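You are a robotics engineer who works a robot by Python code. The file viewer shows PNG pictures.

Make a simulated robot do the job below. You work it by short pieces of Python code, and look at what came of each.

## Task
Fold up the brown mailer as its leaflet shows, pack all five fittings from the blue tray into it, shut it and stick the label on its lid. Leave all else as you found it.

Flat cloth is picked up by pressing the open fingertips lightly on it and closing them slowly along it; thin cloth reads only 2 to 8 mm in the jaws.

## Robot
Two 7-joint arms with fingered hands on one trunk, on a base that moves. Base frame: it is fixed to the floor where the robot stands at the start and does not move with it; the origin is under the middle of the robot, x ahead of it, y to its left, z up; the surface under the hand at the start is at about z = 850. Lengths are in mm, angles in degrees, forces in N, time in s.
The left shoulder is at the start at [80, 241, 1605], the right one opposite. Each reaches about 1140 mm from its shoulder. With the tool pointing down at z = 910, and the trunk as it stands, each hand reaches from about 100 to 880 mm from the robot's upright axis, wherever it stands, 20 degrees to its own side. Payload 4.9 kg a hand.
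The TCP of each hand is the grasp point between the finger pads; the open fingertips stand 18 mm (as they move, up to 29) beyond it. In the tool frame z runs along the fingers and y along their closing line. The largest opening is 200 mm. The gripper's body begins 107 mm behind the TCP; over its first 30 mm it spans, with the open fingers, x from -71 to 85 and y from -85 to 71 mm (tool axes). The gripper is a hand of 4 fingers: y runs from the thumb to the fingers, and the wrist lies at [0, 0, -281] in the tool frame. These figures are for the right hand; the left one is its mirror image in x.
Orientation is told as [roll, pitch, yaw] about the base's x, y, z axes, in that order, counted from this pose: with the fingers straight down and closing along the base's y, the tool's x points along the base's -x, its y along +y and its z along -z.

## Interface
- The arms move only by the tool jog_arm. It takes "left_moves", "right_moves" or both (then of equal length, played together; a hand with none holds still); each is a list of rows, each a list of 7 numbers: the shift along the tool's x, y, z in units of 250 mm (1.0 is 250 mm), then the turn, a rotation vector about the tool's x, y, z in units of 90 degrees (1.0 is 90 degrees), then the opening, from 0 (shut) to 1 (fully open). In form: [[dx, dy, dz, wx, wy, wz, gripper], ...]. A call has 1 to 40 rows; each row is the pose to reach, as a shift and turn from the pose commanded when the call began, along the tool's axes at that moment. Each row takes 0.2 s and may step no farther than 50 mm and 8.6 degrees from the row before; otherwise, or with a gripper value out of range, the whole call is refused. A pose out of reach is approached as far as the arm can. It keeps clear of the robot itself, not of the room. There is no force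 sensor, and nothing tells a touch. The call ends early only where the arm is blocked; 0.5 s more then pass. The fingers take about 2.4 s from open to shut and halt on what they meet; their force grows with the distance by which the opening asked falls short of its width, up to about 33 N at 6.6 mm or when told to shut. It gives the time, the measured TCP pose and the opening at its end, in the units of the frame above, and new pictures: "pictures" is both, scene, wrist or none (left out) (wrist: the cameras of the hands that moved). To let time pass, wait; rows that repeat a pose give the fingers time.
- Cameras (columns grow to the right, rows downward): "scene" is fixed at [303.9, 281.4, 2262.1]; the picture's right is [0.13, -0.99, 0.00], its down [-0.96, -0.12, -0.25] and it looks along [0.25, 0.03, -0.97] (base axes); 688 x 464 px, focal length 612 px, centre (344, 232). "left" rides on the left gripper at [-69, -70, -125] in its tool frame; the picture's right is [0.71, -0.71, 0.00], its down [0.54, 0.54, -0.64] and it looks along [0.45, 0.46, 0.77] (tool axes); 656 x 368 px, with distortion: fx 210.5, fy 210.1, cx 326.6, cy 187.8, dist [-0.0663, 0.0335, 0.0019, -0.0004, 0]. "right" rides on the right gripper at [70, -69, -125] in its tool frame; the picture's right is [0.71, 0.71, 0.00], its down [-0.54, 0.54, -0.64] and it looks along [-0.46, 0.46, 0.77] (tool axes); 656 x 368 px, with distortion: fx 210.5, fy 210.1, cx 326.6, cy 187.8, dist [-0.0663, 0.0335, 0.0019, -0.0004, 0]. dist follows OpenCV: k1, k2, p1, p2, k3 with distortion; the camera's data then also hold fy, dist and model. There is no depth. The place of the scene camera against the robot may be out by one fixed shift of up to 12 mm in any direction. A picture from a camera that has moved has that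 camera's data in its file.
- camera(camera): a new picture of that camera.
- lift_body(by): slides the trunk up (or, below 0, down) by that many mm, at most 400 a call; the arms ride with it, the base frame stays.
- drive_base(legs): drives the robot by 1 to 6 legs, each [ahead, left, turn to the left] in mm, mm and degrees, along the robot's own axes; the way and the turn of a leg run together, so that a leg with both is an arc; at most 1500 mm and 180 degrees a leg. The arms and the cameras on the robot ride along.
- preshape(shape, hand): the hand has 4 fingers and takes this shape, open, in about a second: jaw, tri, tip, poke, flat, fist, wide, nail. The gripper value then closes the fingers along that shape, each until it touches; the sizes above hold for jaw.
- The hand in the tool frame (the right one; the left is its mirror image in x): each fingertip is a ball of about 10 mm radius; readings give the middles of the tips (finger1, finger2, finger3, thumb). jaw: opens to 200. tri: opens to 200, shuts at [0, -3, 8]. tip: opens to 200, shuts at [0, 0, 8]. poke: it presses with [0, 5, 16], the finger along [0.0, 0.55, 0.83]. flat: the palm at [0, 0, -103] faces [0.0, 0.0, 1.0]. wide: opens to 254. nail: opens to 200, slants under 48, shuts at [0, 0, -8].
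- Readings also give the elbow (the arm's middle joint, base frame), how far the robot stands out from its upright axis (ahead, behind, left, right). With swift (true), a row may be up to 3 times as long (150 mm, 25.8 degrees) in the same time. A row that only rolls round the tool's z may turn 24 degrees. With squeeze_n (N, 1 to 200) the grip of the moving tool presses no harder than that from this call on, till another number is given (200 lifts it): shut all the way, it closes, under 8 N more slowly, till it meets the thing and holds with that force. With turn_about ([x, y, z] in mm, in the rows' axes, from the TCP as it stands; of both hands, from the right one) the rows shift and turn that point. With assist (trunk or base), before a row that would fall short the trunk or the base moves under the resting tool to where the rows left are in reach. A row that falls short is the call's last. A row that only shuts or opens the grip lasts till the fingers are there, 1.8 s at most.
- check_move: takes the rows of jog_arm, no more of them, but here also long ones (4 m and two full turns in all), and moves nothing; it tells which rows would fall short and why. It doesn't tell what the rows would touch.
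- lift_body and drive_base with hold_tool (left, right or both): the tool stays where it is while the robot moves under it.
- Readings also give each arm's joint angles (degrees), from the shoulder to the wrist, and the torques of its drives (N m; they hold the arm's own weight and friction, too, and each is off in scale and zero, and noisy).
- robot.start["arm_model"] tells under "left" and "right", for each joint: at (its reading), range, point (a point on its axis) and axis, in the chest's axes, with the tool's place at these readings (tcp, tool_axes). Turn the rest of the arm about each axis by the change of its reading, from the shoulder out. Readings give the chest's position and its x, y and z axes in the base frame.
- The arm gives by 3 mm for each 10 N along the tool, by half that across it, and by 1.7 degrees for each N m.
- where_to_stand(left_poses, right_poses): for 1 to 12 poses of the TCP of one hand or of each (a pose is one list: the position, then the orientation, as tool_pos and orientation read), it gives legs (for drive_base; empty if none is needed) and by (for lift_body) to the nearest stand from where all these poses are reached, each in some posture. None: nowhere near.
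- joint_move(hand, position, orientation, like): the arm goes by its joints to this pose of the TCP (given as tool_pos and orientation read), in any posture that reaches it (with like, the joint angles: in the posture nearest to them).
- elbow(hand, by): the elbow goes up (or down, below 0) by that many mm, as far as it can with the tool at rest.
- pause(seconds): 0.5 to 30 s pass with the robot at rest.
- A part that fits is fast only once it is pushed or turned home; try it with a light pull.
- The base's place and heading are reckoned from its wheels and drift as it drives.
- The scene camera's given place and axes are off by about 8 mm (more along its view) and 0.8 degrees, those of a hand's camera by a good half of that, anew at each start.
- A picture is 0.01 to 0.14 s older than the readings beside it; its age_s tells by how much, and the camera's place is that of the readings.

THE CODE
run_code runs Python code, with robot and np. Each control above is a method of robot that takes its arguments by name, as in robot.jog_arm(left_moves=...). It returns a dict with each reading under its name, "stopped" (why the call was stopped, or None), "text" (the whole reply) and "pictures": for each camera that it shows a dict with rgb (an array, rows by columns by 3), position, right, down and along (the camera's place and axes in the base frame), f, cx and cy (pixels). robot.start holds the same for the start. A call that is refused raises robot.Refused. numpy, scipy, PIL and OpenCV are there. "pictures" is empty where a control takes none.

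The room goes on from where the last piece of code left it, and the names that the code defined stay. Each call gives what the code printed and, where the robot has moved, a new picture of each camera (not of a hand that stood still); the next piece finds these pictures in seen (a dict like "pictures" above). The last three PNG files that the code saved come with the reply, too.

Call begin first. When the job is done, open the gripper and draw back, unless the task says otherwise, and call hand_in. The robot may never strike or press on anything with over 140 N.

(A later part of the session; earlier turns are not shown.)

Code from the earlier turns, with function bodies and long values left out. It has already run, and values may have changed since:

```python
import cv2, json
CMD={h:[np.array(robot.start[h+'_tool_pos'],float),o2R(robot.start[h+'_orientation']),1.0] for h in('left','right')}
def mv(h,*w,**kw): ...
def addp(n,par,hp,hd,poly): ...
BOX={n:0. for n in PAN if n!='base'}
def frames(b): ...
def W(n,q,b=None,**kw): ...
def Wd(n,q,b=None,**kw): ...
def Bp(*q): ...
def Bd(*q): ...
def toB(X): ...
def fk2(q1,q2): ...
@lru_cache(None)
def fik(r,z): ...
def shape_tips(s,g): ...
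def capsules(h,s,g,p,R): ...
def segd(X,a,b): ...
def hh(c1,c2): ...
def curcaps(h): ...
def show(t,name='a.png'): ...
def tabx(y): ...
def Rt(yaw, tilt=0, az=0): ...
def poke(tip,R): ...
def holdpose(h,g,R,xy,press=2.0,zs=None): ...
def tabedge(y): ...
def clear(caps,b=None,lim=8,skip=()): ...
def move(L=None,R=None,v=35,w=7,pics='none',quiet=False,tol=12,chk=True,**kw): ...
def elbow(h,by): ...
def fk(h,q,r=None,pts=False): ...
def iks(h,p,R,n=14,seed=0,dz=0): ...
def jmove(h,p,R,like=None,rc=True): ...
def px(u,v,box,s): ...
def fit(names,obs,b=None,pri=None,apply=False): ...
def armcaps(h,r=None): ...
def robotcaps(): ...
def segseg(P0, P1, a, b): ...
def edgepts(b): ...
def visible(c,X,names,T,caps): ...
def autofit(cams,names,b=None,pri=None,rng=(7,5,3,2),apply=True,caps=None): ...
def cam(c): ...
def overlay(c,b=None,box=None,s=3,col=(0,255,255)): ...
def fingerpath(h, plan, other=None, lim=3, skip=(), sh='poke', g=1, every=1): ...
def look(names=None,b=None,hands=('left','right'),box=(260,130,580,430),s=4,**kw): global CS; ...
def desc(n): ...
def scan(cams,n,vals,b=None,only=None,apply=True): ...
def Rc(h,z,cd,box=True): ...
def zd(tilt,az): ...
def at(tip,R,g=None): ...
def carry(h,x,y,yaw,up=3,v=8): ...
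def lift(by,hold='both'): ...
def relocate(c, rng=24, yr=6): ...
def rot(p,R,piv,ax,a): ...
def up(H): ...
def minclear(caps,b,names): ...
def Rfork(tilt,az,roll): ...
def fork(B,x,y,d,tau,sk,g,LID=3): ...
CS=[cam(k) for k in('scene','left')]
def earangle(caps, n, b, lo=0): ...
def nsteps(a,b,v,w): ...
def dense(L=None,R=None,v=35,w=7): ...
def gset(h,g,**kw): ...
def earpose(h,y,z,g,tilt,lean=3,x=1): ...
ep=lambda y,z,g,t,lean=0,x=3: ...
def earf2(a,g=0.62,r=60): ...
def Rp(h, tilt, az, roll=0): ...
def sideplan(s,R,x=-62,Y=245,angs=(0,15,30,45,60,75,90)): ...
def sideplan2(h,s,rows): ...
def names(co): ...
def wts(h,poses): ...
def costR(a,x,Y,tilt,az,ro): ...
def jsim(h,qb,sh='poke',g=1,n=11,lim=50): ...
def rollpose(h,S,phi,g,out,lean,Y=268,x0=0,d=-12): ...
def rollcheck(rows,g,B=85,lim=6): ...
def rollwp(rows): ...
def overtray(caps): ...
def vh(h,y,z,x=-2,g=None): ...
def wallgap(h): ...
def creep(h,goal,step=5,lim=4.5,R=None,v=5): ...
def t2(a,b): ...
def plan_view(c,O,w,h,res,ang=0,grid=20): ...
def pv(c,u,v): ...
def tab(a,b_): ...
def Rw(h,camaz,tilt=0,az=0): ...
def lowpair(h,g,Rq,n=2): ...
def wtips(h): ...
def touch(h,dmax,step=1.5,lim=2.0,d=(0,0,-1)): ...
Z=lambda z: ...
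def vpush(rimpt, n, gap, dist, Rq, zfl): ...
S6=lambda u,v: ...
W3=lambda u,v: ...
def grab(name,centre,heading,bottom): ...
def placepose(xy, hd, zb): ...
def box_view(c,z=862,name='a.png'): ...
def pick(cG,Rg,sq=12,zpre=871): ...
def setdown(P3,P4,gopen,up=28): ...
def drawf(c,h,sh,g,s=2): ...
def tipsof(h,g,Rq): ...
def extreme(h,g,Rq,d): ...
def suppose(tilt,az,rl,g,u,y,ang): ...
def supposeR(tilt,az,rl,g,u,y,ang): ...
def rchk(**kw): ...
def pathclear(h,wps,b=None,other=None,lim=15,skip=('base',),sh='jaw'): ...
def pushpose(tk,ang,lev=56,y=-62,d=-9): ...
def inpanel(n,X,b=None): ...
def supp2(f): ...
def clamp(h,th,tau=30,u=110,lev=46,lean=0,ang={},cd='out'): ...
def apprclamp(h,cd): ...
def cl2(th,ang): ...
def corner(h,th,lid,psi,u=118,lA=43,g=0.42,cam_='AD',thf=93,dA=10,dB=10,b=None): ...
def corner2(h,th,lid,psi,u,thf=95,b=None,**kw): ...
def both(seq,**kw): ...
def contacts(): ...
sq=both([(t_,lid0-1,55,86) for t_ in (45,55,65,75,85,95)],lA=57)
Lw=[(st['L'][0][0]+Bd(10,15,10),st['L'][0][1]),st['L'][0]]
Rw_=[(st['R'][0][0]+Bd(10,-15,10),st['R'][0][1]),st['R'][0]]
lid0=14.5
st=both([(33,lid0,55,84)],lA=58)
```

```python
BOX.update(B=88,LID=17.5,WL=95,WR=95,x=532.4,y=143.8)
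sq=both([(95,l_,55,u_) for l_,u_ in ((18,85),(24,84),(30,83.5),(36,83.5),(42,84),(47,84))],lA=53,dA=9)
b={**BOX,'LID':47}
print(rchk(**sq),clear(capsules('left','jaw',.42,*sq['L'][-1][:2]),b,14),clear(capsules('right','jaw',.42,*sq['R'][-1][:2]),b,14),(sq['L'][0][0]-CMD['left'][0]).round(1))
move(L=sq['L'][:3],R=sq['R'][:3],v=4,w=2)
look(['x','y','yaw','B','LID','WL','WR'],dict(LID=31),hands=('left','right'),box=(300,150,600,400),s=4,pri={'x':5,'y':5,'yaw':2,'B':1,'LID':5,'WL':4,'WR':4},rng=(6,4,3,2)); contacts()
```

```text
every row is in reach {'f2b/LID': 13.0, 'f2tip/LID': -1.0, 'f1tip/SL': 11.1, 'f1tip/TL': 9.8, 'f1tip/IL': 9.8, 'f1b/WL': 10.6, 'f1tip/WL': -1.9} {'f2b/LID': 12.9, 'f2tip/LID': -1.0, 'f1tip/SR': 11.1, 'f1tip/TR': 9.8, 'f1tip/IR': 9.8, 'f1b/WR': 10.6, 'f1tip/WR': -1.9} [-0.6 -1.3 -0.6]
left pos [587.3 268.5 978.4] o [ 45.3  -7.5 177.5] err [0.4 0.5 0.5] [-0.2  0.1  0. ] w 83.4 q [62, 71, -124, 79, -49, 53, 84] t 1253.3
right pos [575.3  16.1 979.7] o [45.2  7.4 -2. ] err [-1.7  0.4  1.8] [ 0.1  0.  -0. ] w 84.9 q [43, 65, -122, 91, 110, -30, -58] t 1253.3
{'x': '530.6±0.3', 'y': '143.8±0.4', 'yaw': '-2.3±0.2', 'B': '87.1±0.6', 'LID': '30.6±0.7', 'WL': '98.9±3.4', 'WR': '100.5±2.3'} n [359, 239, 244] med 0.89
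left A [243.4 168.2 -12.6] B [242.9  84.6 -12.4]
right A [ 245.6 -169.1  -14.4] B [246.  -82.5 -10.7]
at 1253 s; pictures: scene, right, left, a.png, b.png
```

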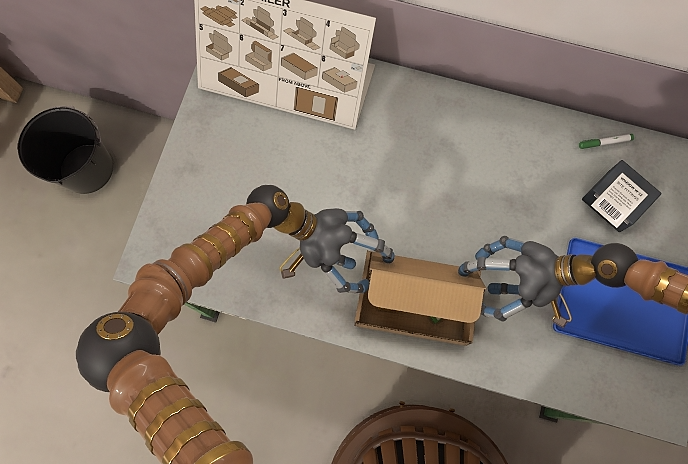

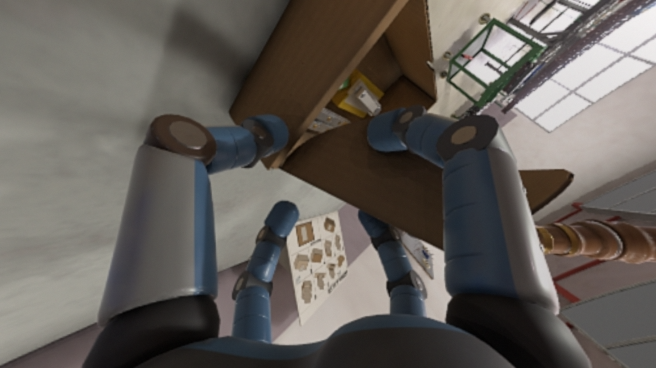

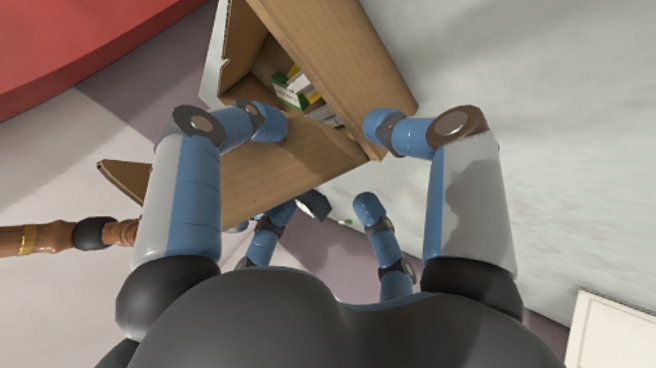

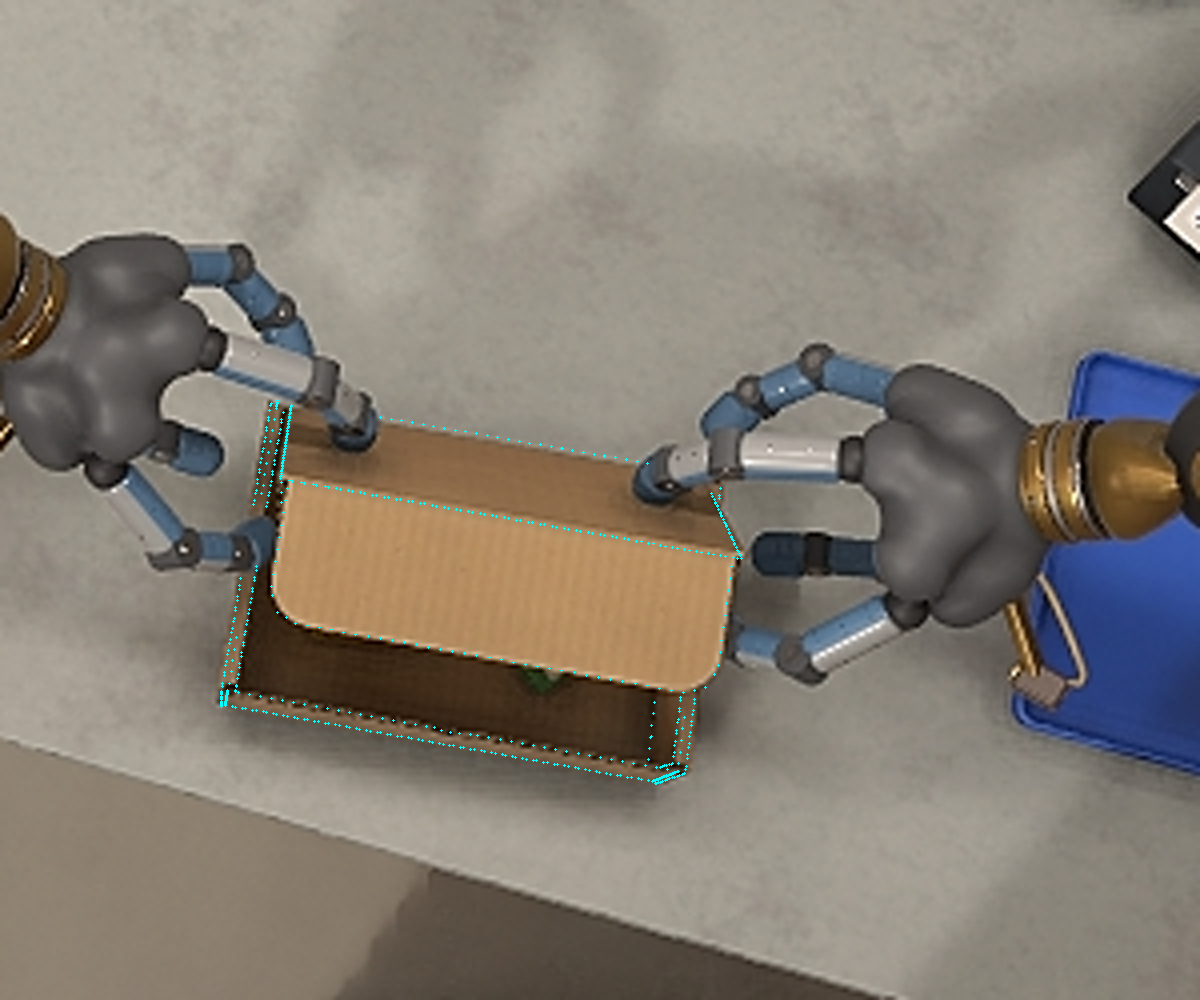

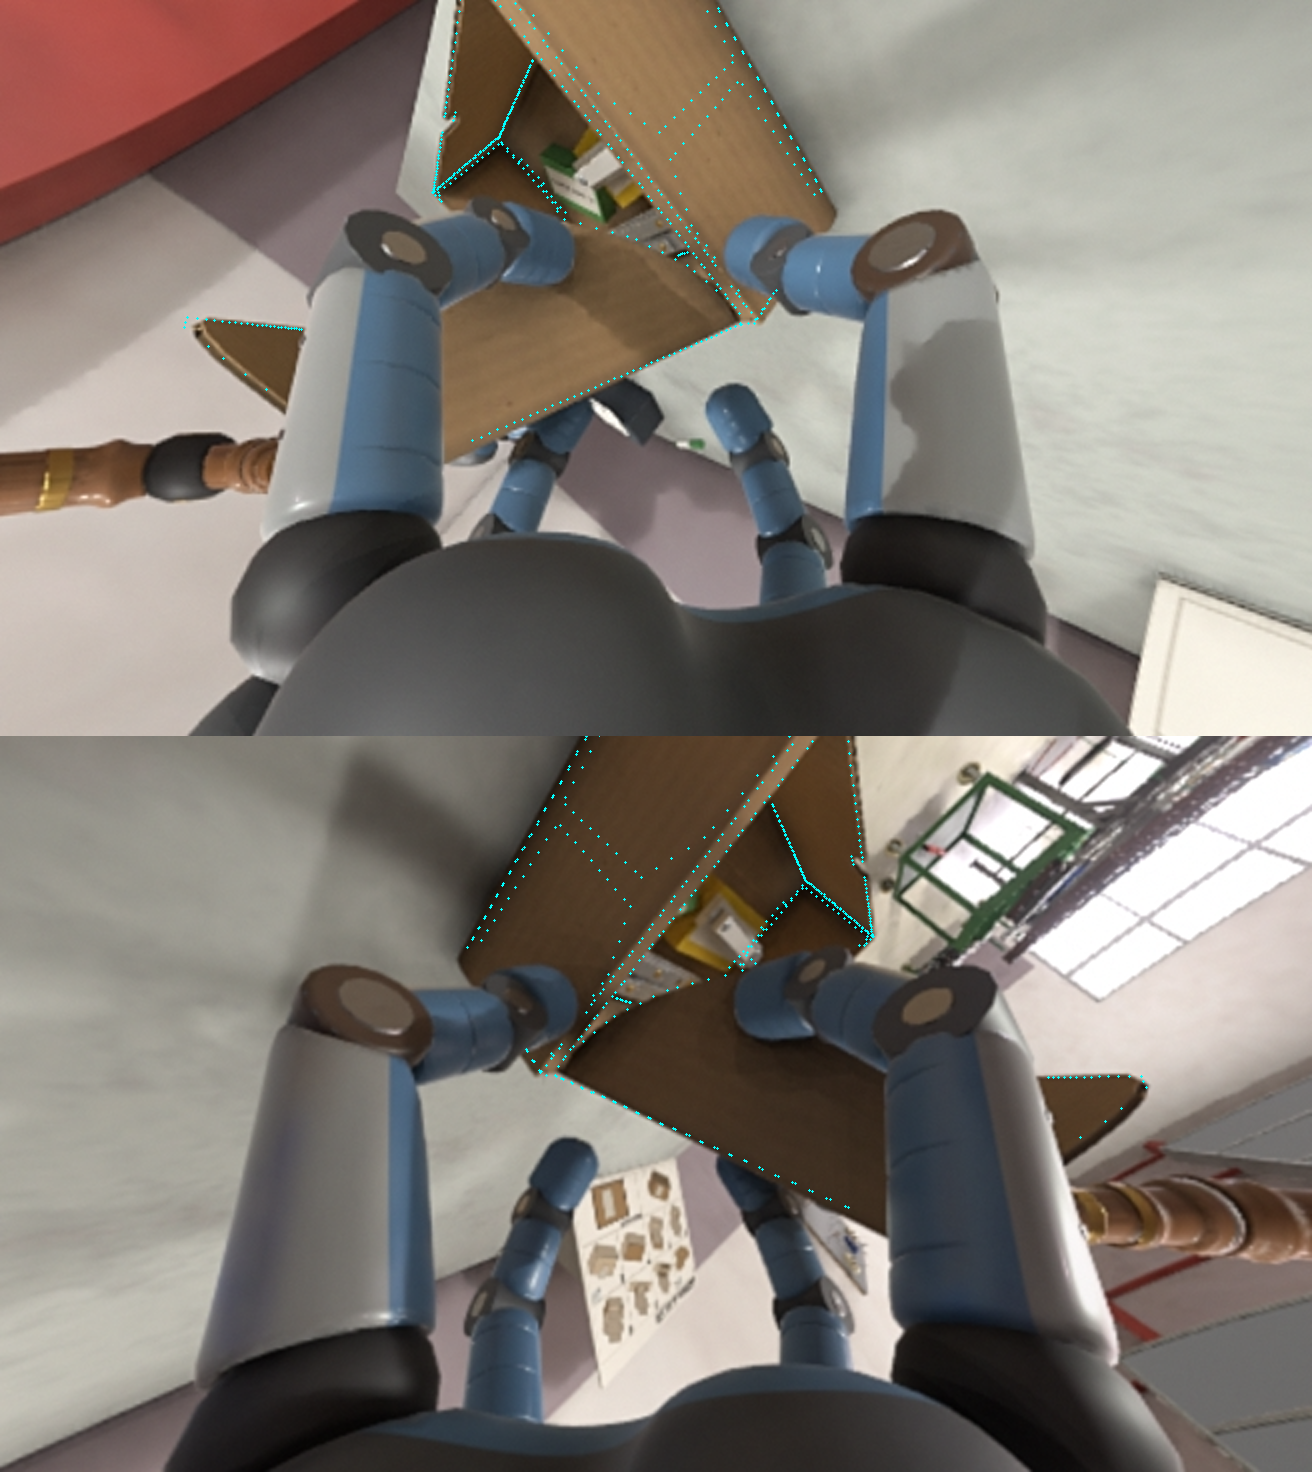

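```python
BOX.update(B=88,WL=96,WR=96,x=532,y=143.8,yaw=-2.2)
sq=both([(95,l_,55,u_) for l_,u_ in ((35,83.5),(40,84),(45,84.5),(50,85))],lA=53,dA=9.3)
move(**sq,v=4,w=2)
look(['x','y','yaw','B','LID'],dict(LID=50),hands=('left','right'),box=(300,150,600,400),s=4,pri={'x':5,'y':5,'yaw':2,'B':1,'LID':5},rng=(6,4,3,2)); contacts()
show(np.vstack([cv2.resize(c['rgb'][20:220,180:480],None,fx=3,fy=3,interpolation=cv2.INTER_CUBIC) for c in CS[1:]]),'b.png')
```

```text
left pos [570.7 268.  964.5] o [ 45.1  12.2 177.4] err [-0.4 -1.   0.2] [-0.   0.4 -0.2] w 83.8 q [73, 68, -126, 90, -57, 38, 72] t 1256.2
right pos [561.3  14.9 965.9] o [ 44.8 -12.4  -1.9] err [-0.1 -1.1  1.6] [-0.3  0.2  0. ] w 84.4 q [48, 64, -128, 101, 63, -16, -30] t 1256.2
{'x': '530.4±0.4', 'y': '142.6±0.5', 'yaw': '-2.6±0.2', 'B': '89.1±0.4', 'LID': '48.2±0.5'} n [239, 166, 183] med 0.72
left A [241.8 168.1  -9.6] B [244.   84.5 -11. ]
right A [ 242.3 -167.   -10.4] B [242.9 -83.6 -12.4]
at 1256 s; pictures: scene, right, left, a.png, b.png
```

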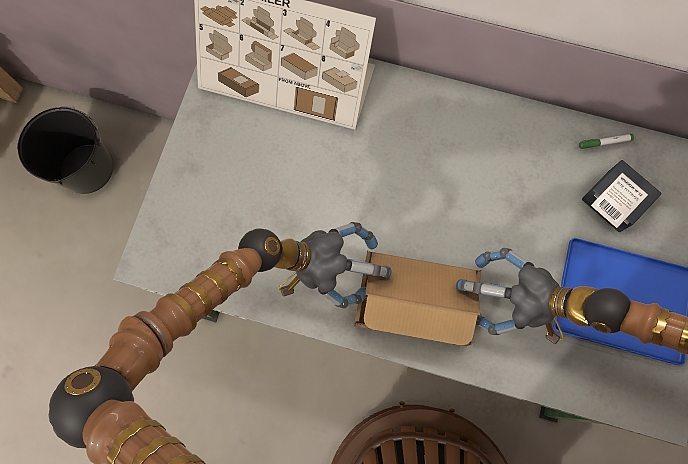

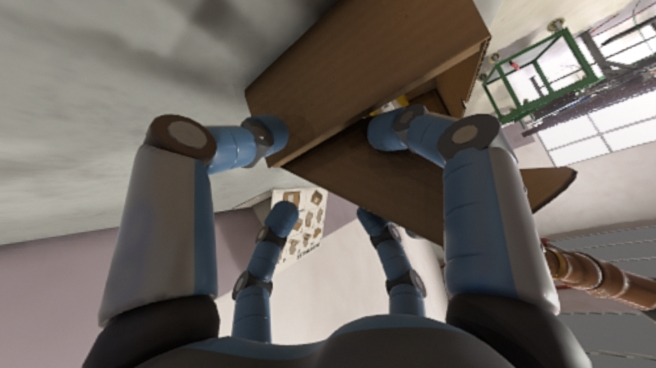

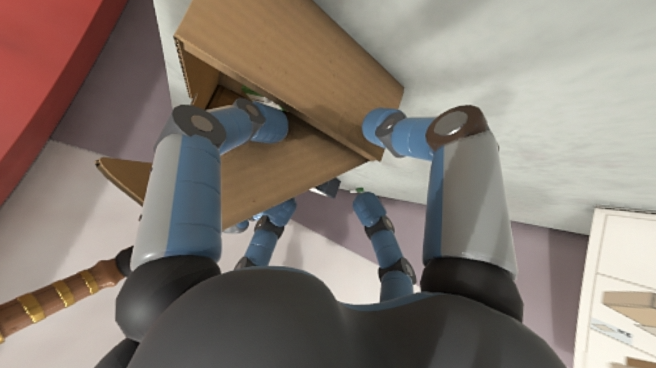

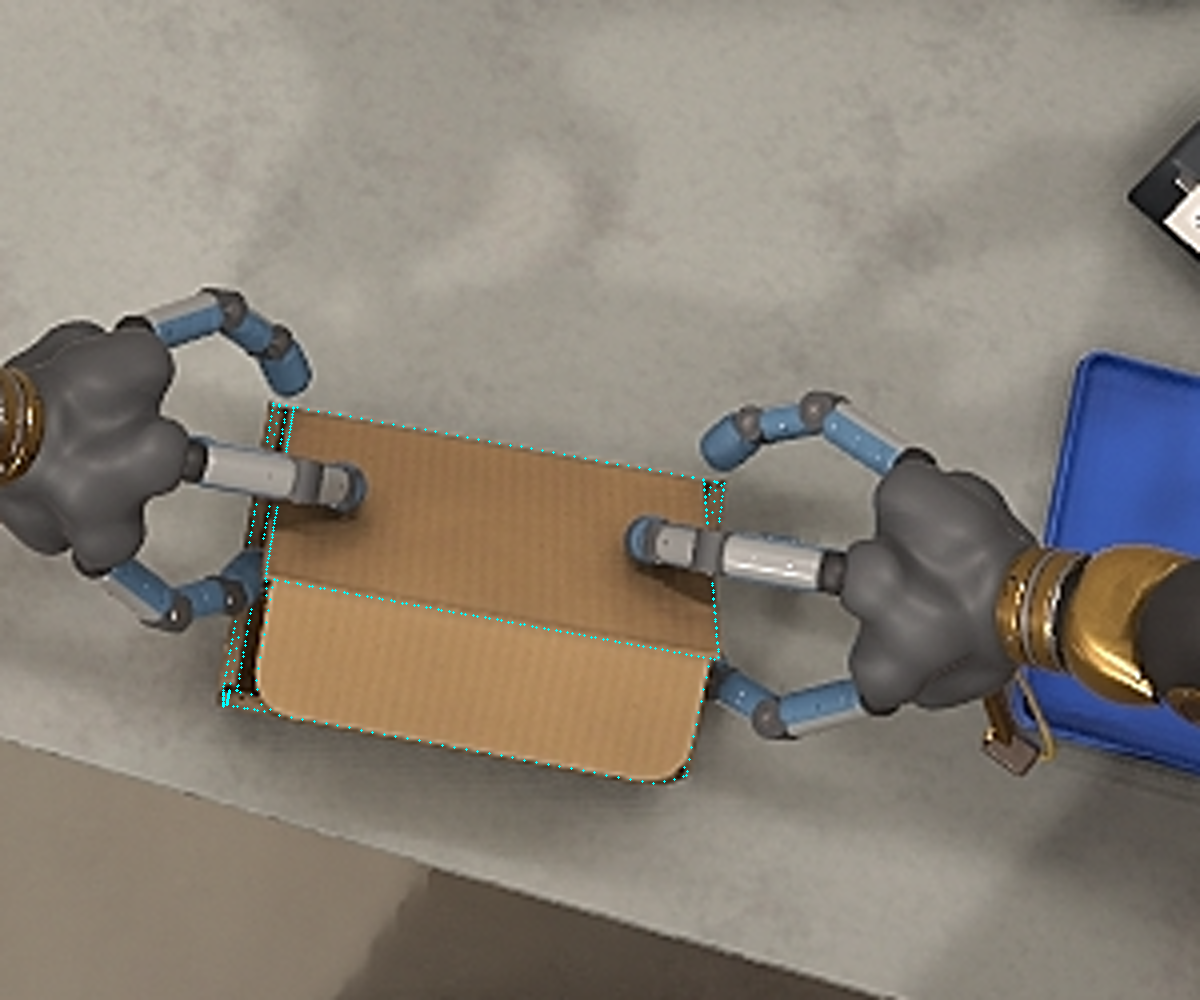

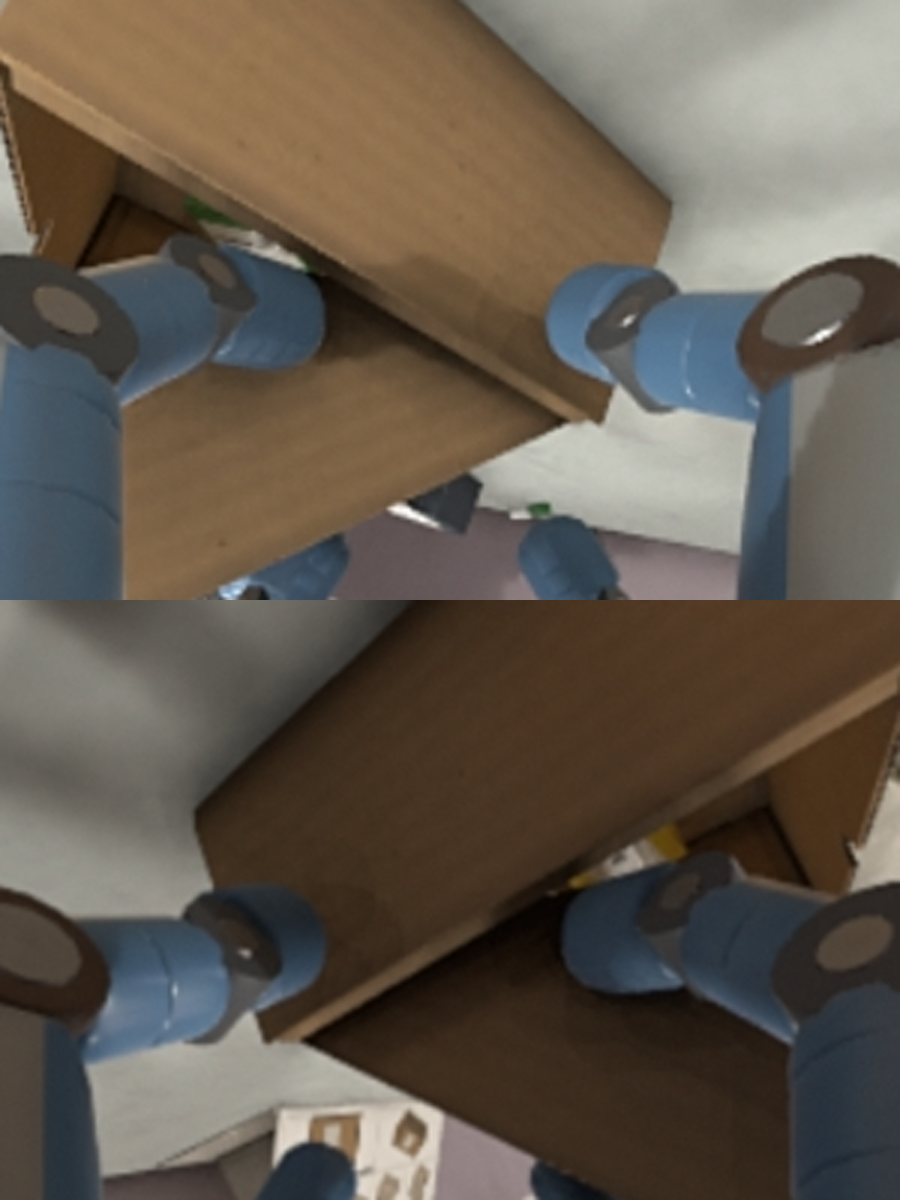

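```python
BOX.update(B=88.5,LID=48.7,WL=92,WR=92,x=531.3,y=143.2,yaw=-2.4)
def lidgo(h,dl,roll_,b=None):
    s_=1 if h=='left' else -1; p_,R_,_=HP[h]; tB=p_+R_@[0,52,8]
    p_,R_=rot(p_,R_,tB,Wd('LID',(1,0,0))*(-s_),roll_)
    return rot(p_,R_,W('LID',(160,0,0)),Bd(0,-1,0),dl)
HP={h:[np.copy(CMD[h][0]),np.copy(CMD[h][1]),None] for h in CMD}
for sg in (1,-1):
    q_=lidgo('left',0,25*sg); print(sg,inpanel('WL',q_[0]+q_[1]@[-52,0,8]).round())
for dl,ro in ((0,12),(4,20),(8,26),(12,30)):
    print(dl,ro,clear(capsules('left','jaw',.42,*lidgo('left',dl,ro)),{**BOX,'LID':BOX['LID']+dl},12),hh(capsules('left','jaw',.42,*lidgo('left',dl,ro)),capsules('right','jaw',.42,*lidgo('right',dl,ro))))
```

```text
1 [244. 148. -30.]
-1 [244. 181.  23.]
0 12 {'f2b/LID': 11.9, 'f2tip/LID': -1.5, 'f1tip/WL': 8.3} (142.7, 'f2tip', 'f2tip')
4 20 {'f2b/LID': 11.4, 'f2tip/LID': -1.5} (139.0, 'f2b', 'f2b')
8 26 {'f2b/LID': 10.8, 'f2tip/LID': -1.5} (136.4, 'f2b', 'f2b')
12 30 {'f2b/LID': 10.3, 'f2tip/LID': -1.5} (134.7, 'f2b', 'f2b')
at 1256 s; pictures: none, as the robot has not moved
```

```python
sq={h[0].upper():[lidgo(h,dl,ro) for dl,ro in ((0,6),(1,12),(4,20),(8,26),(12,30))] for h in ('left','right')}
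move(**sq,v=4,w=2)
look(['x','y','yaw','B','LID','TUCK'],dict(LID=60),hands=('left','right'),box=(300,150,600,400),s=4,pri={'x':5,'y':5,'yaw':2,'B':1,'LID':5,'TUCK':4},rng=(6,4,3,2)); contacts()
```

```text
left pos [577.9 271.8 975.7] o [ 18.5  18.7 152.1] err [ 0.6 -0.1  2. ] [-0.3  0.2  0.2] w 83.4 q [60, 83, -134, 102, -90, 26, 95] t 1260.7
right pos [568.1  12.4 973.8] o [ 18.2 -18.6  23.9] err [ 0.8 -0.3 -0.1] [0.1 0.  0.2] w 84.7 q [34, 74, -127, 105, 50, -37, -25] t 1260.7
{'x': '530.1±0.5', 'y': '142.8±0.3', 'yaw': '-2.4±0.2', 'B': '90.3±0.5', 'LID': '59.9±0.6', 'TUCK': '66.2±0.7'} n [249, 162, 170] med 0.63
left A [242.5 137.6 -33.1] B [241.1  86.7 -14.5]
right A [ 239.  -137.6  -30.7] B [240.8 -83.4 -13.2]
at 1261 s; pictures: scene, right, left, a.png, b.png
```

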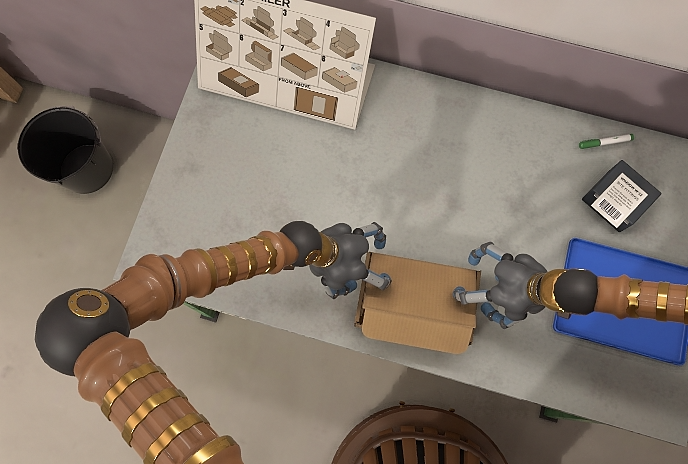

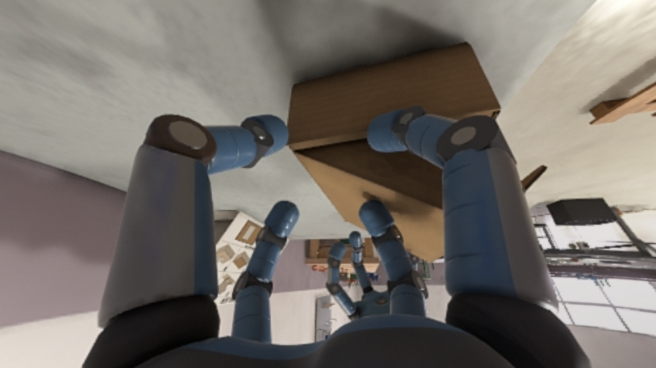

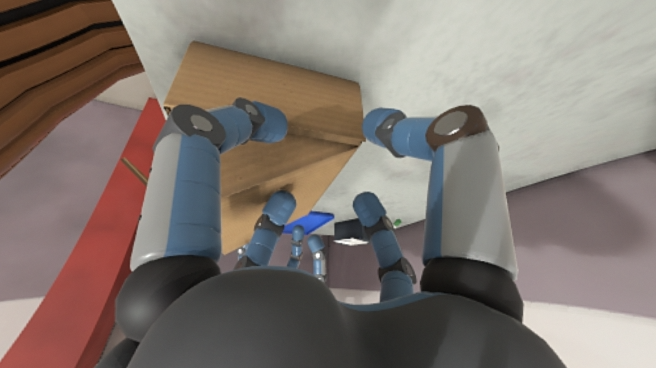

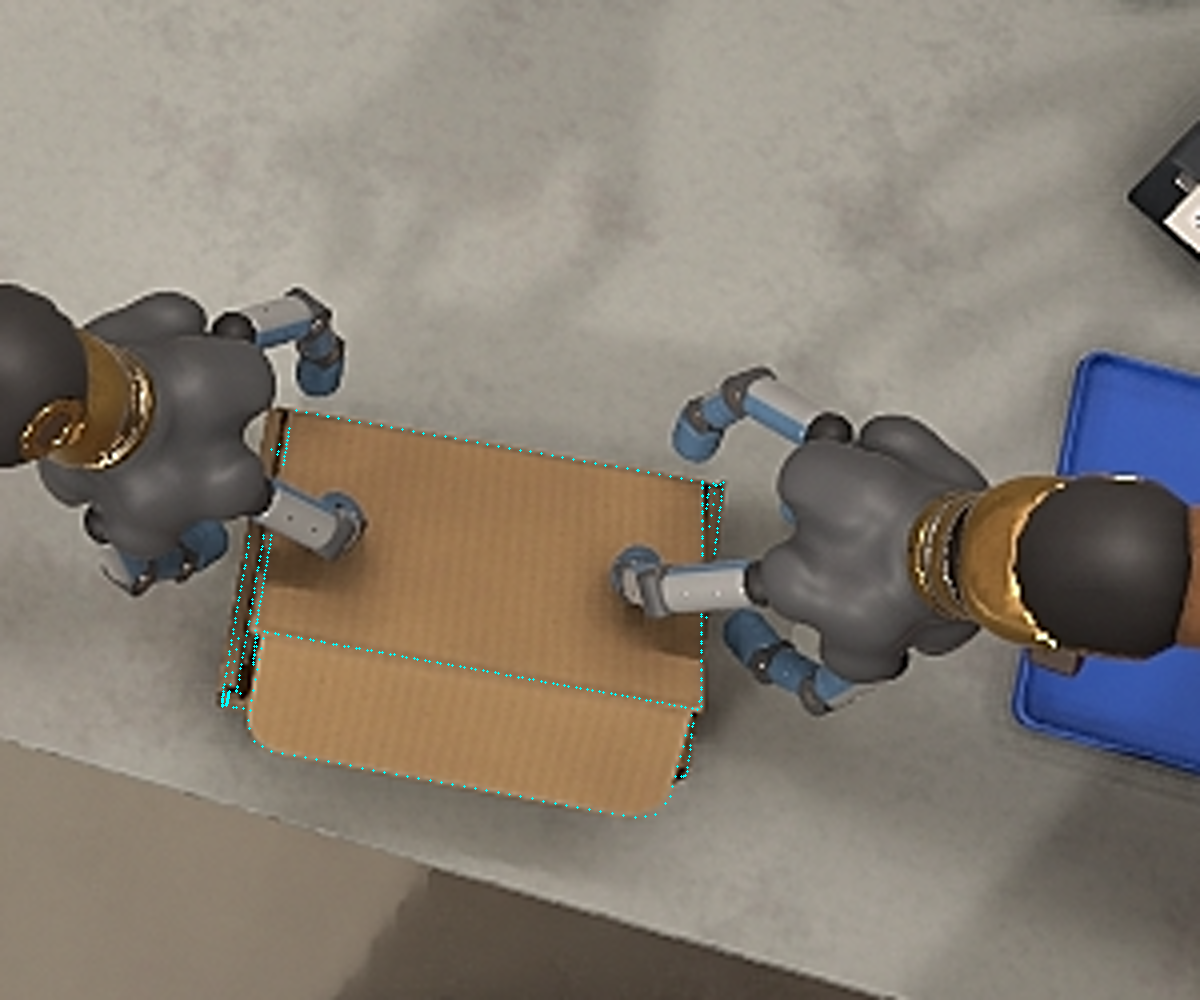

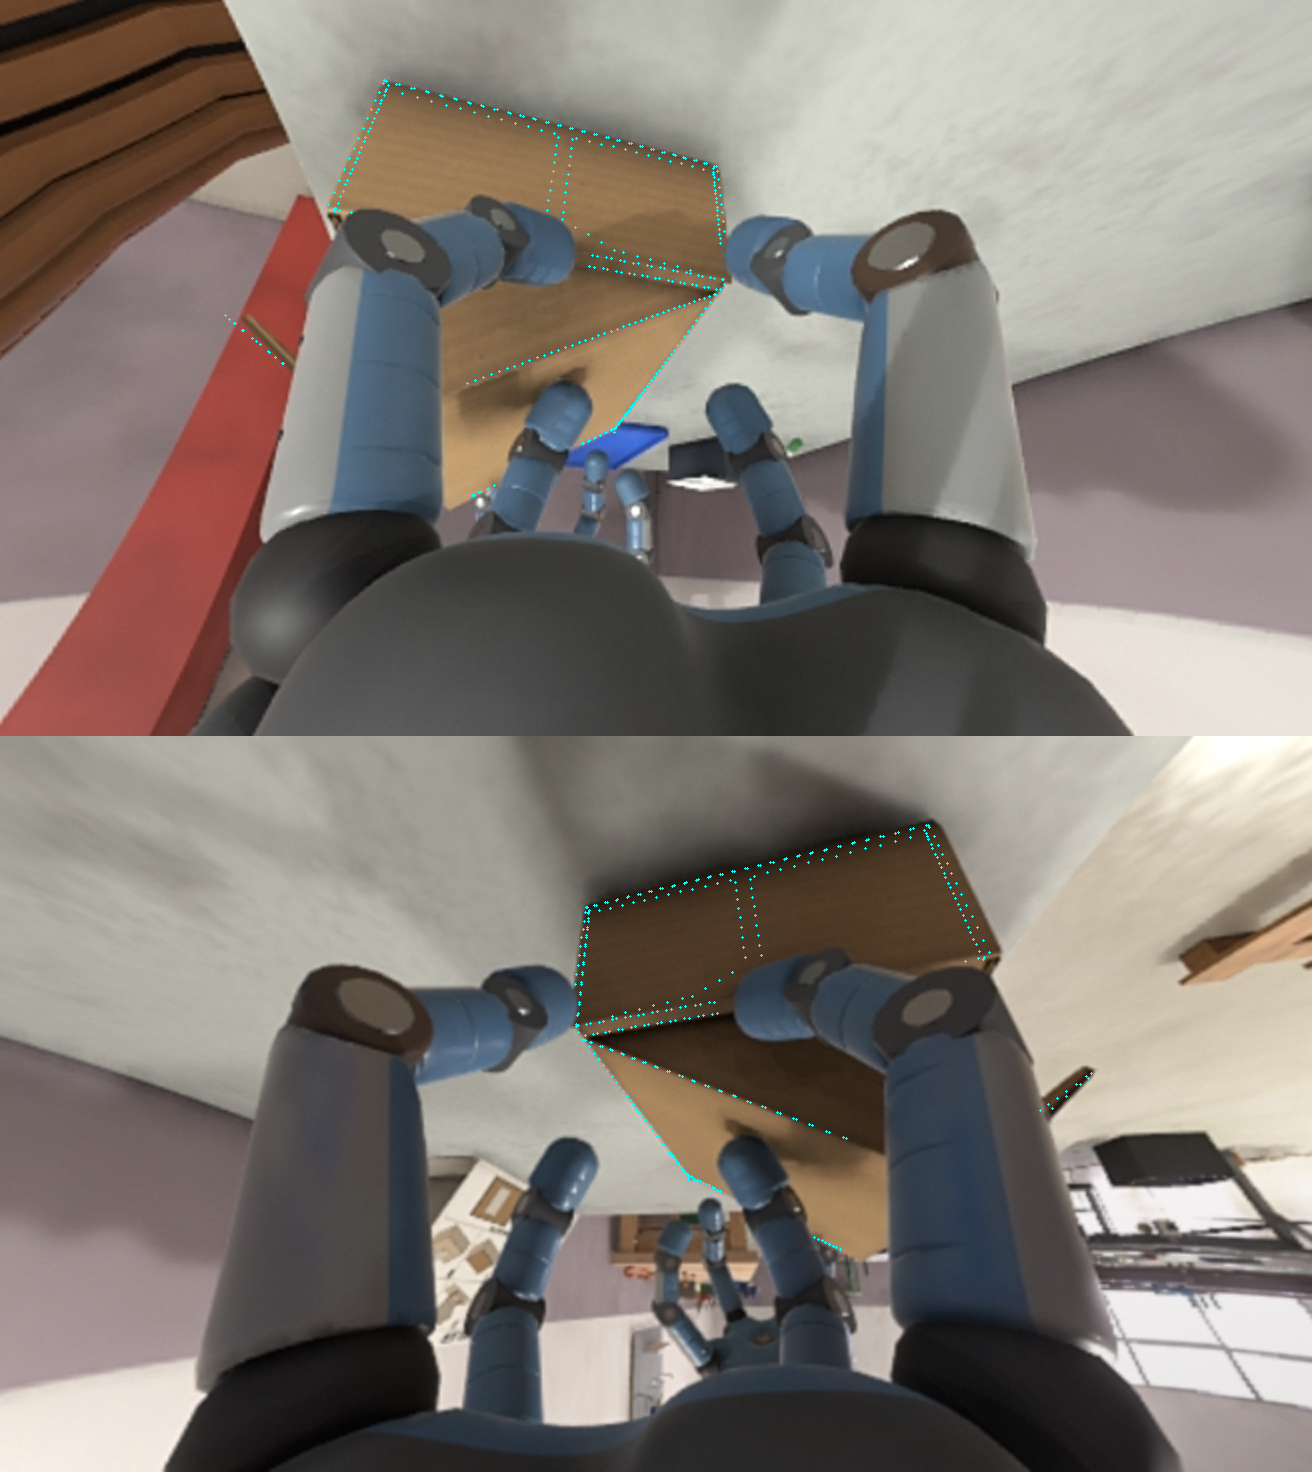

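```python
BOX.update(B=89.5,LID=60.5,x=530.6,y=143,TUCK=66)
def tuckgrip(phi,lid,l=40,g=0.29,y=0,d=10.5,back=0,b=None,cam_=(-1,0,0)):
    b={**(b or BOX),'LID':lid,'TUCK':phi}; L_=np.sqrt(2)*(10+100*g)
    Tf=inpanel('LID',W('TUCK',(318+l,y,-d),b),b); dz=Tf[2]+d; Uf=np.array([Tf[0]-np.sqrt(L_**2-dz**2),y,-d])
    T_,U_=W('LID',Tf,b),W('LID',Uf,b); e=(T_-U_)/L_; z=np.cross(e,Bd(0,1,0)); z*=-np.sign(z[2])
    Rq=Rc('right',z,e if cam_[0] else Bd(*cam_),box=False); p_=at((T_+U_)/2,Rq)[0]
    p_,Rq=rot(p_,Rq,U_,Bd(0,1,0),back)
    return p_,Rq,g
seqT=[(66,60),(80,60),(95,60),(106,60),(106,65),(104,70),(102,72)]
for phi,lid in seqT:
    b={**BOX,'LID':lid,'TUCK':phi}; q_=tuckgrip(phi,lid); cp=capsules('right','jaw',.29,*q_[:2])
    print(phi,lid,q_[0].round(),round(np.degrees(np.arccos(-q_[1][2,2]))),'tuck tip',toB(W('TUCK',(388,0,0),b)).round(1),{k:v for k,v in clear(cp,b,9).items() if k[:2] in('f1','f2')},hh(cp,curcaps('left'))[0])
q0_=tuckgrip(66,60); appr=[(CMD['right'][0]+[0,-15,40],),(CMD['right'][0]+[-60,0,110],None,.29),(q0_[0]-q0_[1][:,2]*60,q0_[1]),q0_]
print(pathclear('right',appr[:3],other=curcaps('left')),rchk(R=appr+[tuckgrip(*s_) for s_ in seqT]+[tuckgrip(102,l_,back=b_) for l_,b_ in((76,15),(82,35),(90,55))]))
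```

```text
66 60 [ 461.  146. 1013.] 20 tuck tip [-111.4   -0.   118.5] {'f2tip/LID': -0.5, 'f1tip/TUCK': -0.4, 'f2tip/TUCK': 2.8} 30.3
80 60 [ 462.  146. 1008.] 30 tuck tip [-99.9   0.  106. ] {'f2tip/LID': -0.4, 'f1tip/TUCK': -0.4, 'f2tip/TUCK': 3.3} 33.2
95 60 [ 466.  146. 1002.] 38 tuck tip [-84.6   0.   96. ] {'f2tip/LID': -0.5, 'f1tip/TUCK': -0.4, 'f2tip/TUCK': 6.0} 33.5
106 60 [472. 145. 998.] 40 tuck tip [-72.    0.   91.4] {'f2tip/LID': -0.5, 'f1tip/TUCK': -0.4} 30.7
106 65 [467. 146. 986.] 45 tuck tip [-72.5  -0.   78. ] {'f2tip/LID': -0.5, 'f1tip/TUCK': -0.4} 37.4
104 70 [461. 146. 973.] 50 tuck tip [-74.2  -0.   64.8] {'f1tip/F': 7.3, 'f2tip/LID': -0.4, 'f1tip/TUCK': -0.4} 44.7
102 72 [458. 146. 969.] 51 tuck tip [-76.1   0.   59.6] {'f1tip/F': 2.2, 'f2tip/LID': -0.5, 'f1tip/TUCK': -0.4, 'f2tip/TUCK': 9.0} 48.2
({'f2tip/LID': 12.9}, (62.5, 'f2b', 'f2a')) every row is in reach
at 1261 s; pictures: scene
```

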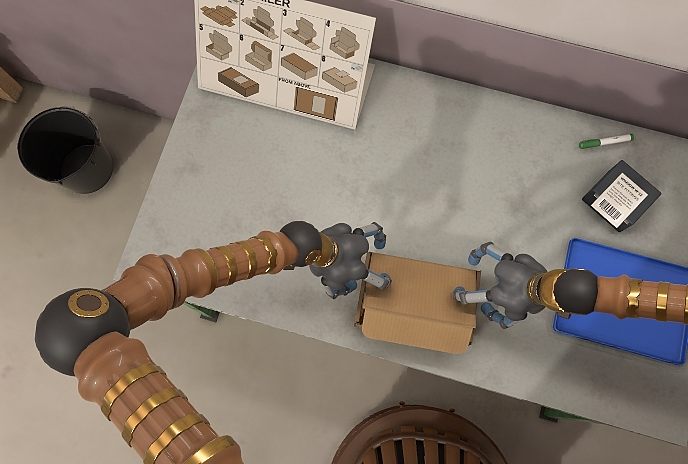

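```python
q0_=tuckgrip(64,59.5,g=.34); appr=[(CMD['right'][0]+[0,-15,40],),(CMD['right'][0]+[-60,0,110],None,.34),(q0_[0]-q0_[1][:,2]*60,q0_[1]),(q0_[0]-q0_[1][:,2]*12,q0_[1])]
print(pathclear('right',appr,other=curcaps('left')))
mv('right',appr[0],v=8,quiet=True); mv('right',*appr[1:3],v=22,w=7,quiet=True); gset('right',.34); mv('right',appr[3],v=10)
print(hh(armcaps('left')+curcaps('left'),armcaps('right')+curcaps('right')))
look(['x','y','yaw','B','LID','TUCK'],hands=('left','right'),box=(300,180,600,430),s=4,pri={'x':3,'y':3,'yaw':2,'B':1,'LID':3,'TUCK':4},rng=(4,3,2))
```

```text
({'f2tip/LID': 11.0, 'f3tip/LID': 11.0, 'f1tip/TUCK': 13.6, 'f2tip/TUCK': 13.7, 'f3tip/TUCK': 13.7, 'thtip/TUCK': 13.6}, (23.5, 'f2b', 'f2a'))
right tips [[43, 0, 8], [0, 44, 8], [-43, -1, 8], [0, -43, 8]]
right pos [ 464.6  147.6 1025.2] o [  8.   -8.1 -48.3] err [0.3 1.8 0.6] [-0.1 -0.1 -0.3] w 68.1 q [11, 53, -101, 106, 40, -94, 56] t 1267.8
(23.5, 'f2a', 'f2b')
{'x': '529.6±0.3', 'y': '143.6±0.4', 'yaw': '-2.5±0.2', 'B': '89.4±0.4', 'LID': '60.9±0.5', 'TUCK': '65.8±0.8'} n [181, 178, 151] med 0.55
at 1268 s; pictures: scene, right, a.png, b.png
```

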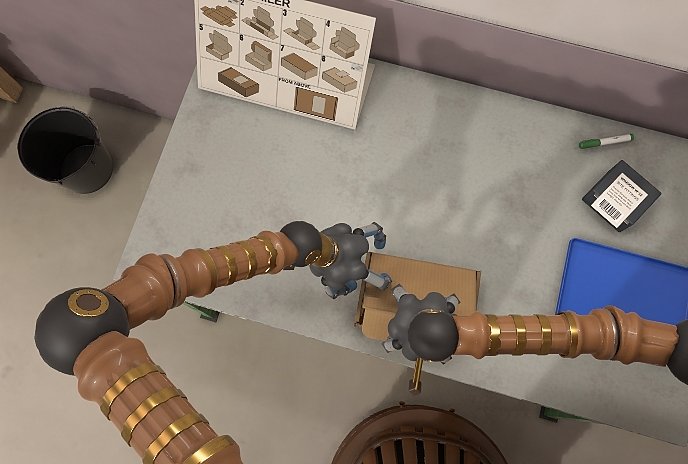

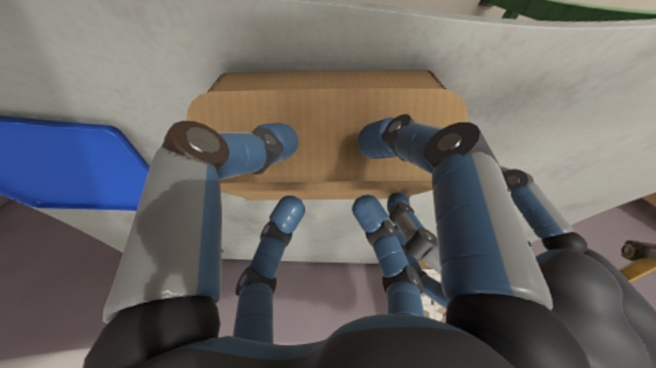

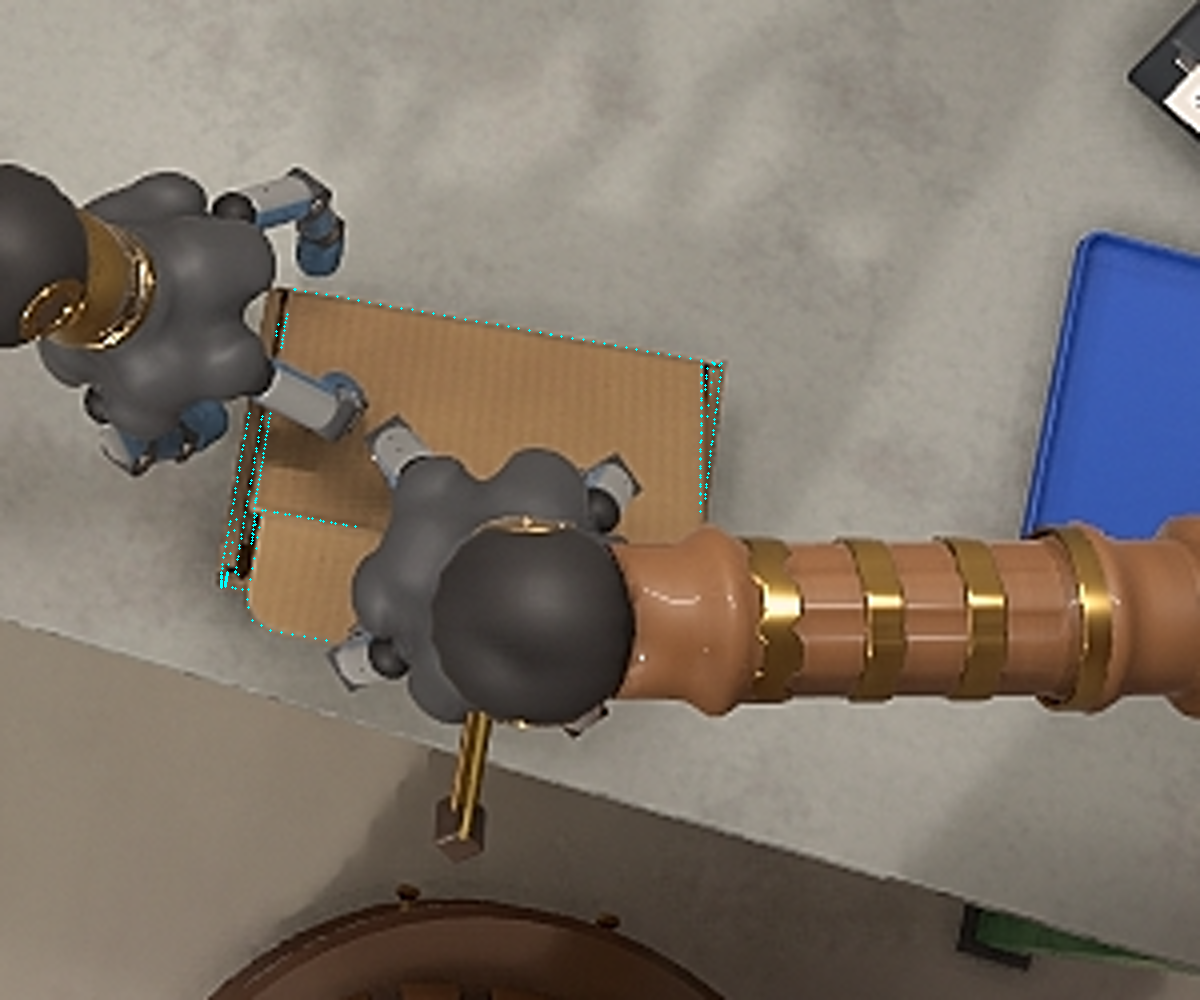

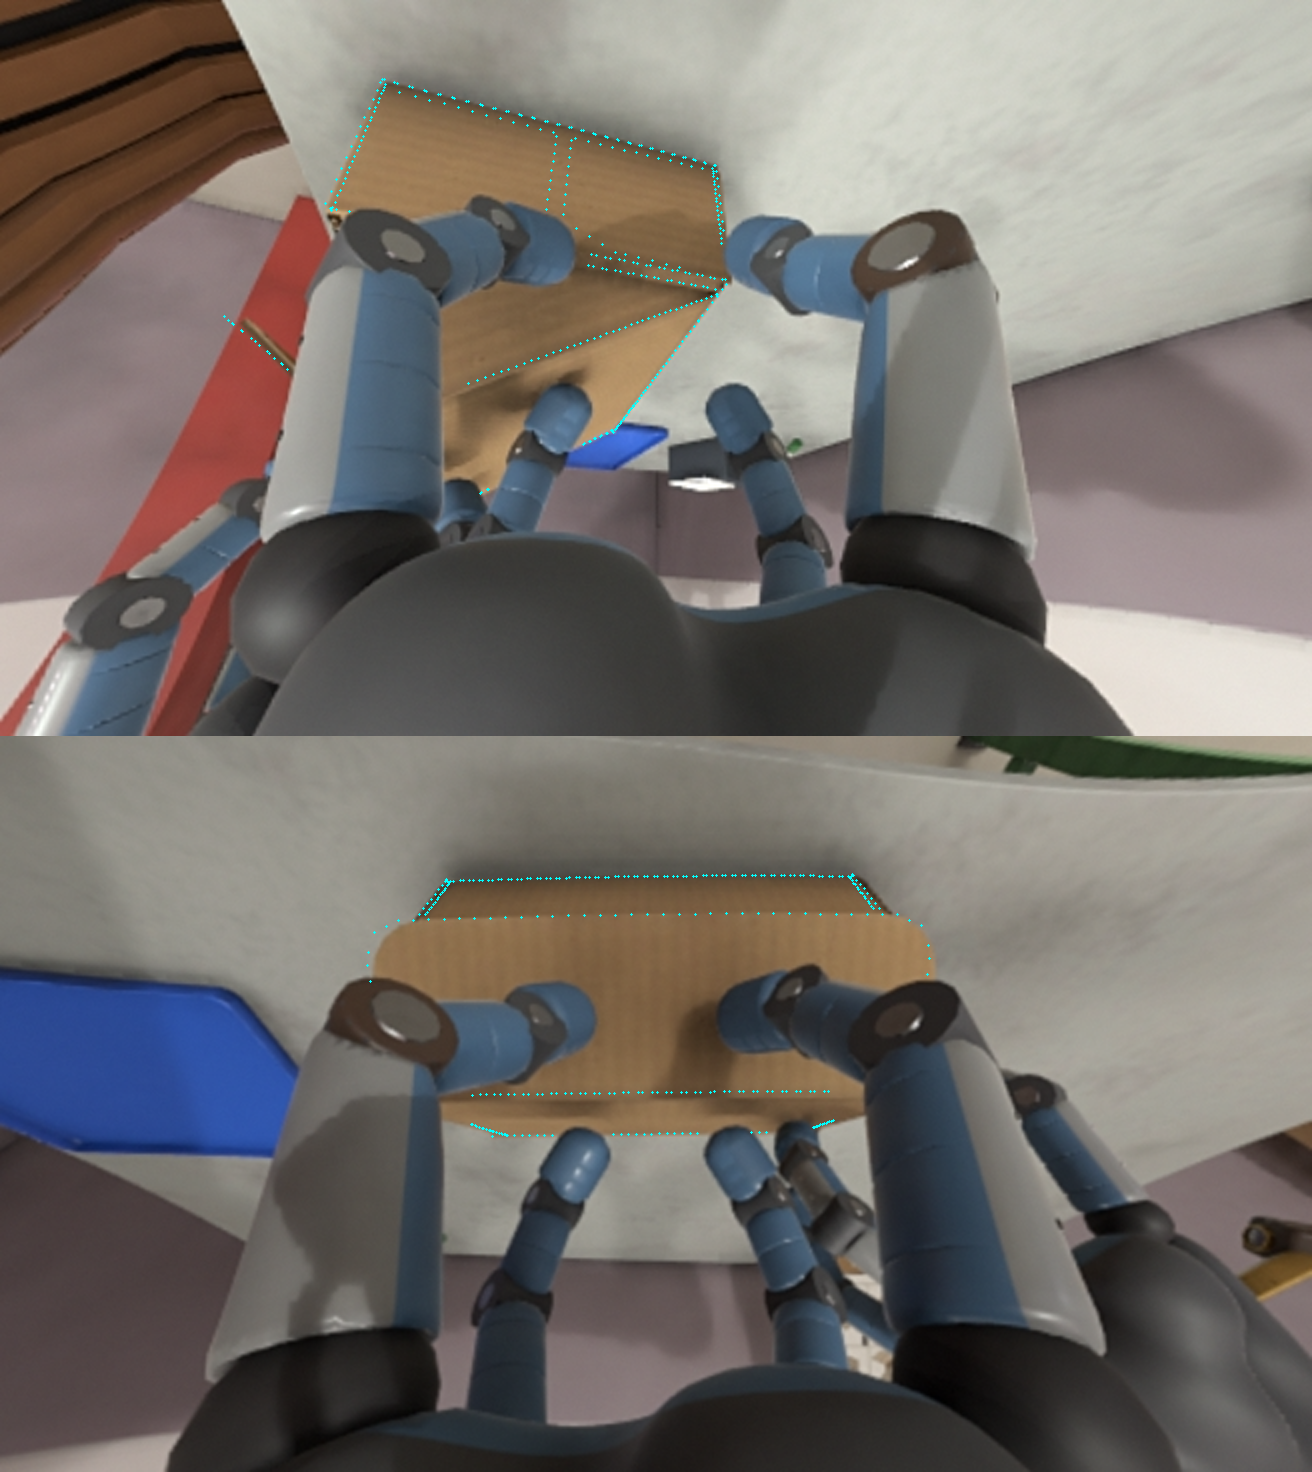

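```python
BOX.update(x=530.2,y=143.3,B=89.5,LID=60.7)
mv('right',tuckgrip(66,59.8,g=.34),v=4)
RB_=Rc('left',[0,0,-1],[0,1,0]); gB=0.75; rB=(10+100*gB)/np.sqrt(2)
pB=at(Bp(93.5+rB,0,45),RB_)[0]
Lw=[(CMD['left'][0]+Bd(15,12,25),),(CMD['left'][0]+Bd(110,30,60),None,gB),(pB+Bd(25,30,100),RB_),(pB+Bd(15,0,0),RB_),(pB,RB_)]
a_=pathclear('left',Lw[:4],other=curcaps('right')); print(a_,rchk(L=Lw),clear(capsules('left','jaw',gB,pB,RB_),BOX,8))
assert a_[1][0]>15 and min([v for k,v in a_[0].items() if k[:2]!='f2']+[99])>5
mv('left',Lw[0],v=8,quiet=True); mv('left',*Lw[1:4],v=20,w=7,quiet=True); gset('left',gB); mv('left',Lw[4],v=5)
look(['x','y','yaw','B','LID','TUCK'],hands=('left','right'),box=(300,180,600,430),s=4,pri={'x':3,'y':3,'yaw':2,'B':1,'LID':3,'TUCK':4},rng=(4,3,2))
print(toB(wtips('left')).round(1).tolist())
```

```text
right pos [ 466.4  146.5 1011.7] o [  9.1  -9.  -48.3] err [0.4 0.4 0.4] [-0.  -0.1 -0.1] w 68.1 q [11, 52, -102, 105, 38, -93, 56] t 1269.0
({'f1b/B': 9.5, 'f1tip/B': 9.5, 'f2b/B': 9.5, 'f2tip/B': 9.5, 'f1b/LID': 9.7, 'f1tip/LID': 11.5, 'f2b/LID': 9.7, 'f2tip/LID': 11.5}, (25.2, 'f2a', 'f2a')) every row is in reach {'f1b/B': -5.4, 'f1tip/B': -5.4, 'f2b/B': -5.4, 'f2tip/B': -5.4, 'f1b/LID': -5.3, 'f1tip/LID': 2.0, 'f2b/LID': -5.3, 'f2tip/LID': 2.0}
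left tips [[-84, 0, 8], [0, 84, 8], [84, 0, 7], [0, -84, 10]]
left pos [685.9 135.9 904.9] o [  0.2  -0.2 132.6] err [ 2.2 -0.8  0.4] [0.  0.3 0.1] w 148.1 q [23, 76, -129, 75, -96, 49, 102] t 1276.3
{'x': '527.2±0.3', 'y': '142.0±0.5', 'yaw': '-2.4±0.2', 'B': '89.5±0.4', 'LID': '60.3±0.6', 'TUCK': '66.2±2.5'} n [206, 32, 158] med 0.63
[[100.9, 60.1, 45.4], [100.3, -59.4, 44.4], [217.7, -59.0, 45.8], [218.1, 59.8, 43.5]]
at 1276 s; pictures: scene, right, left, a.png, b.png
```

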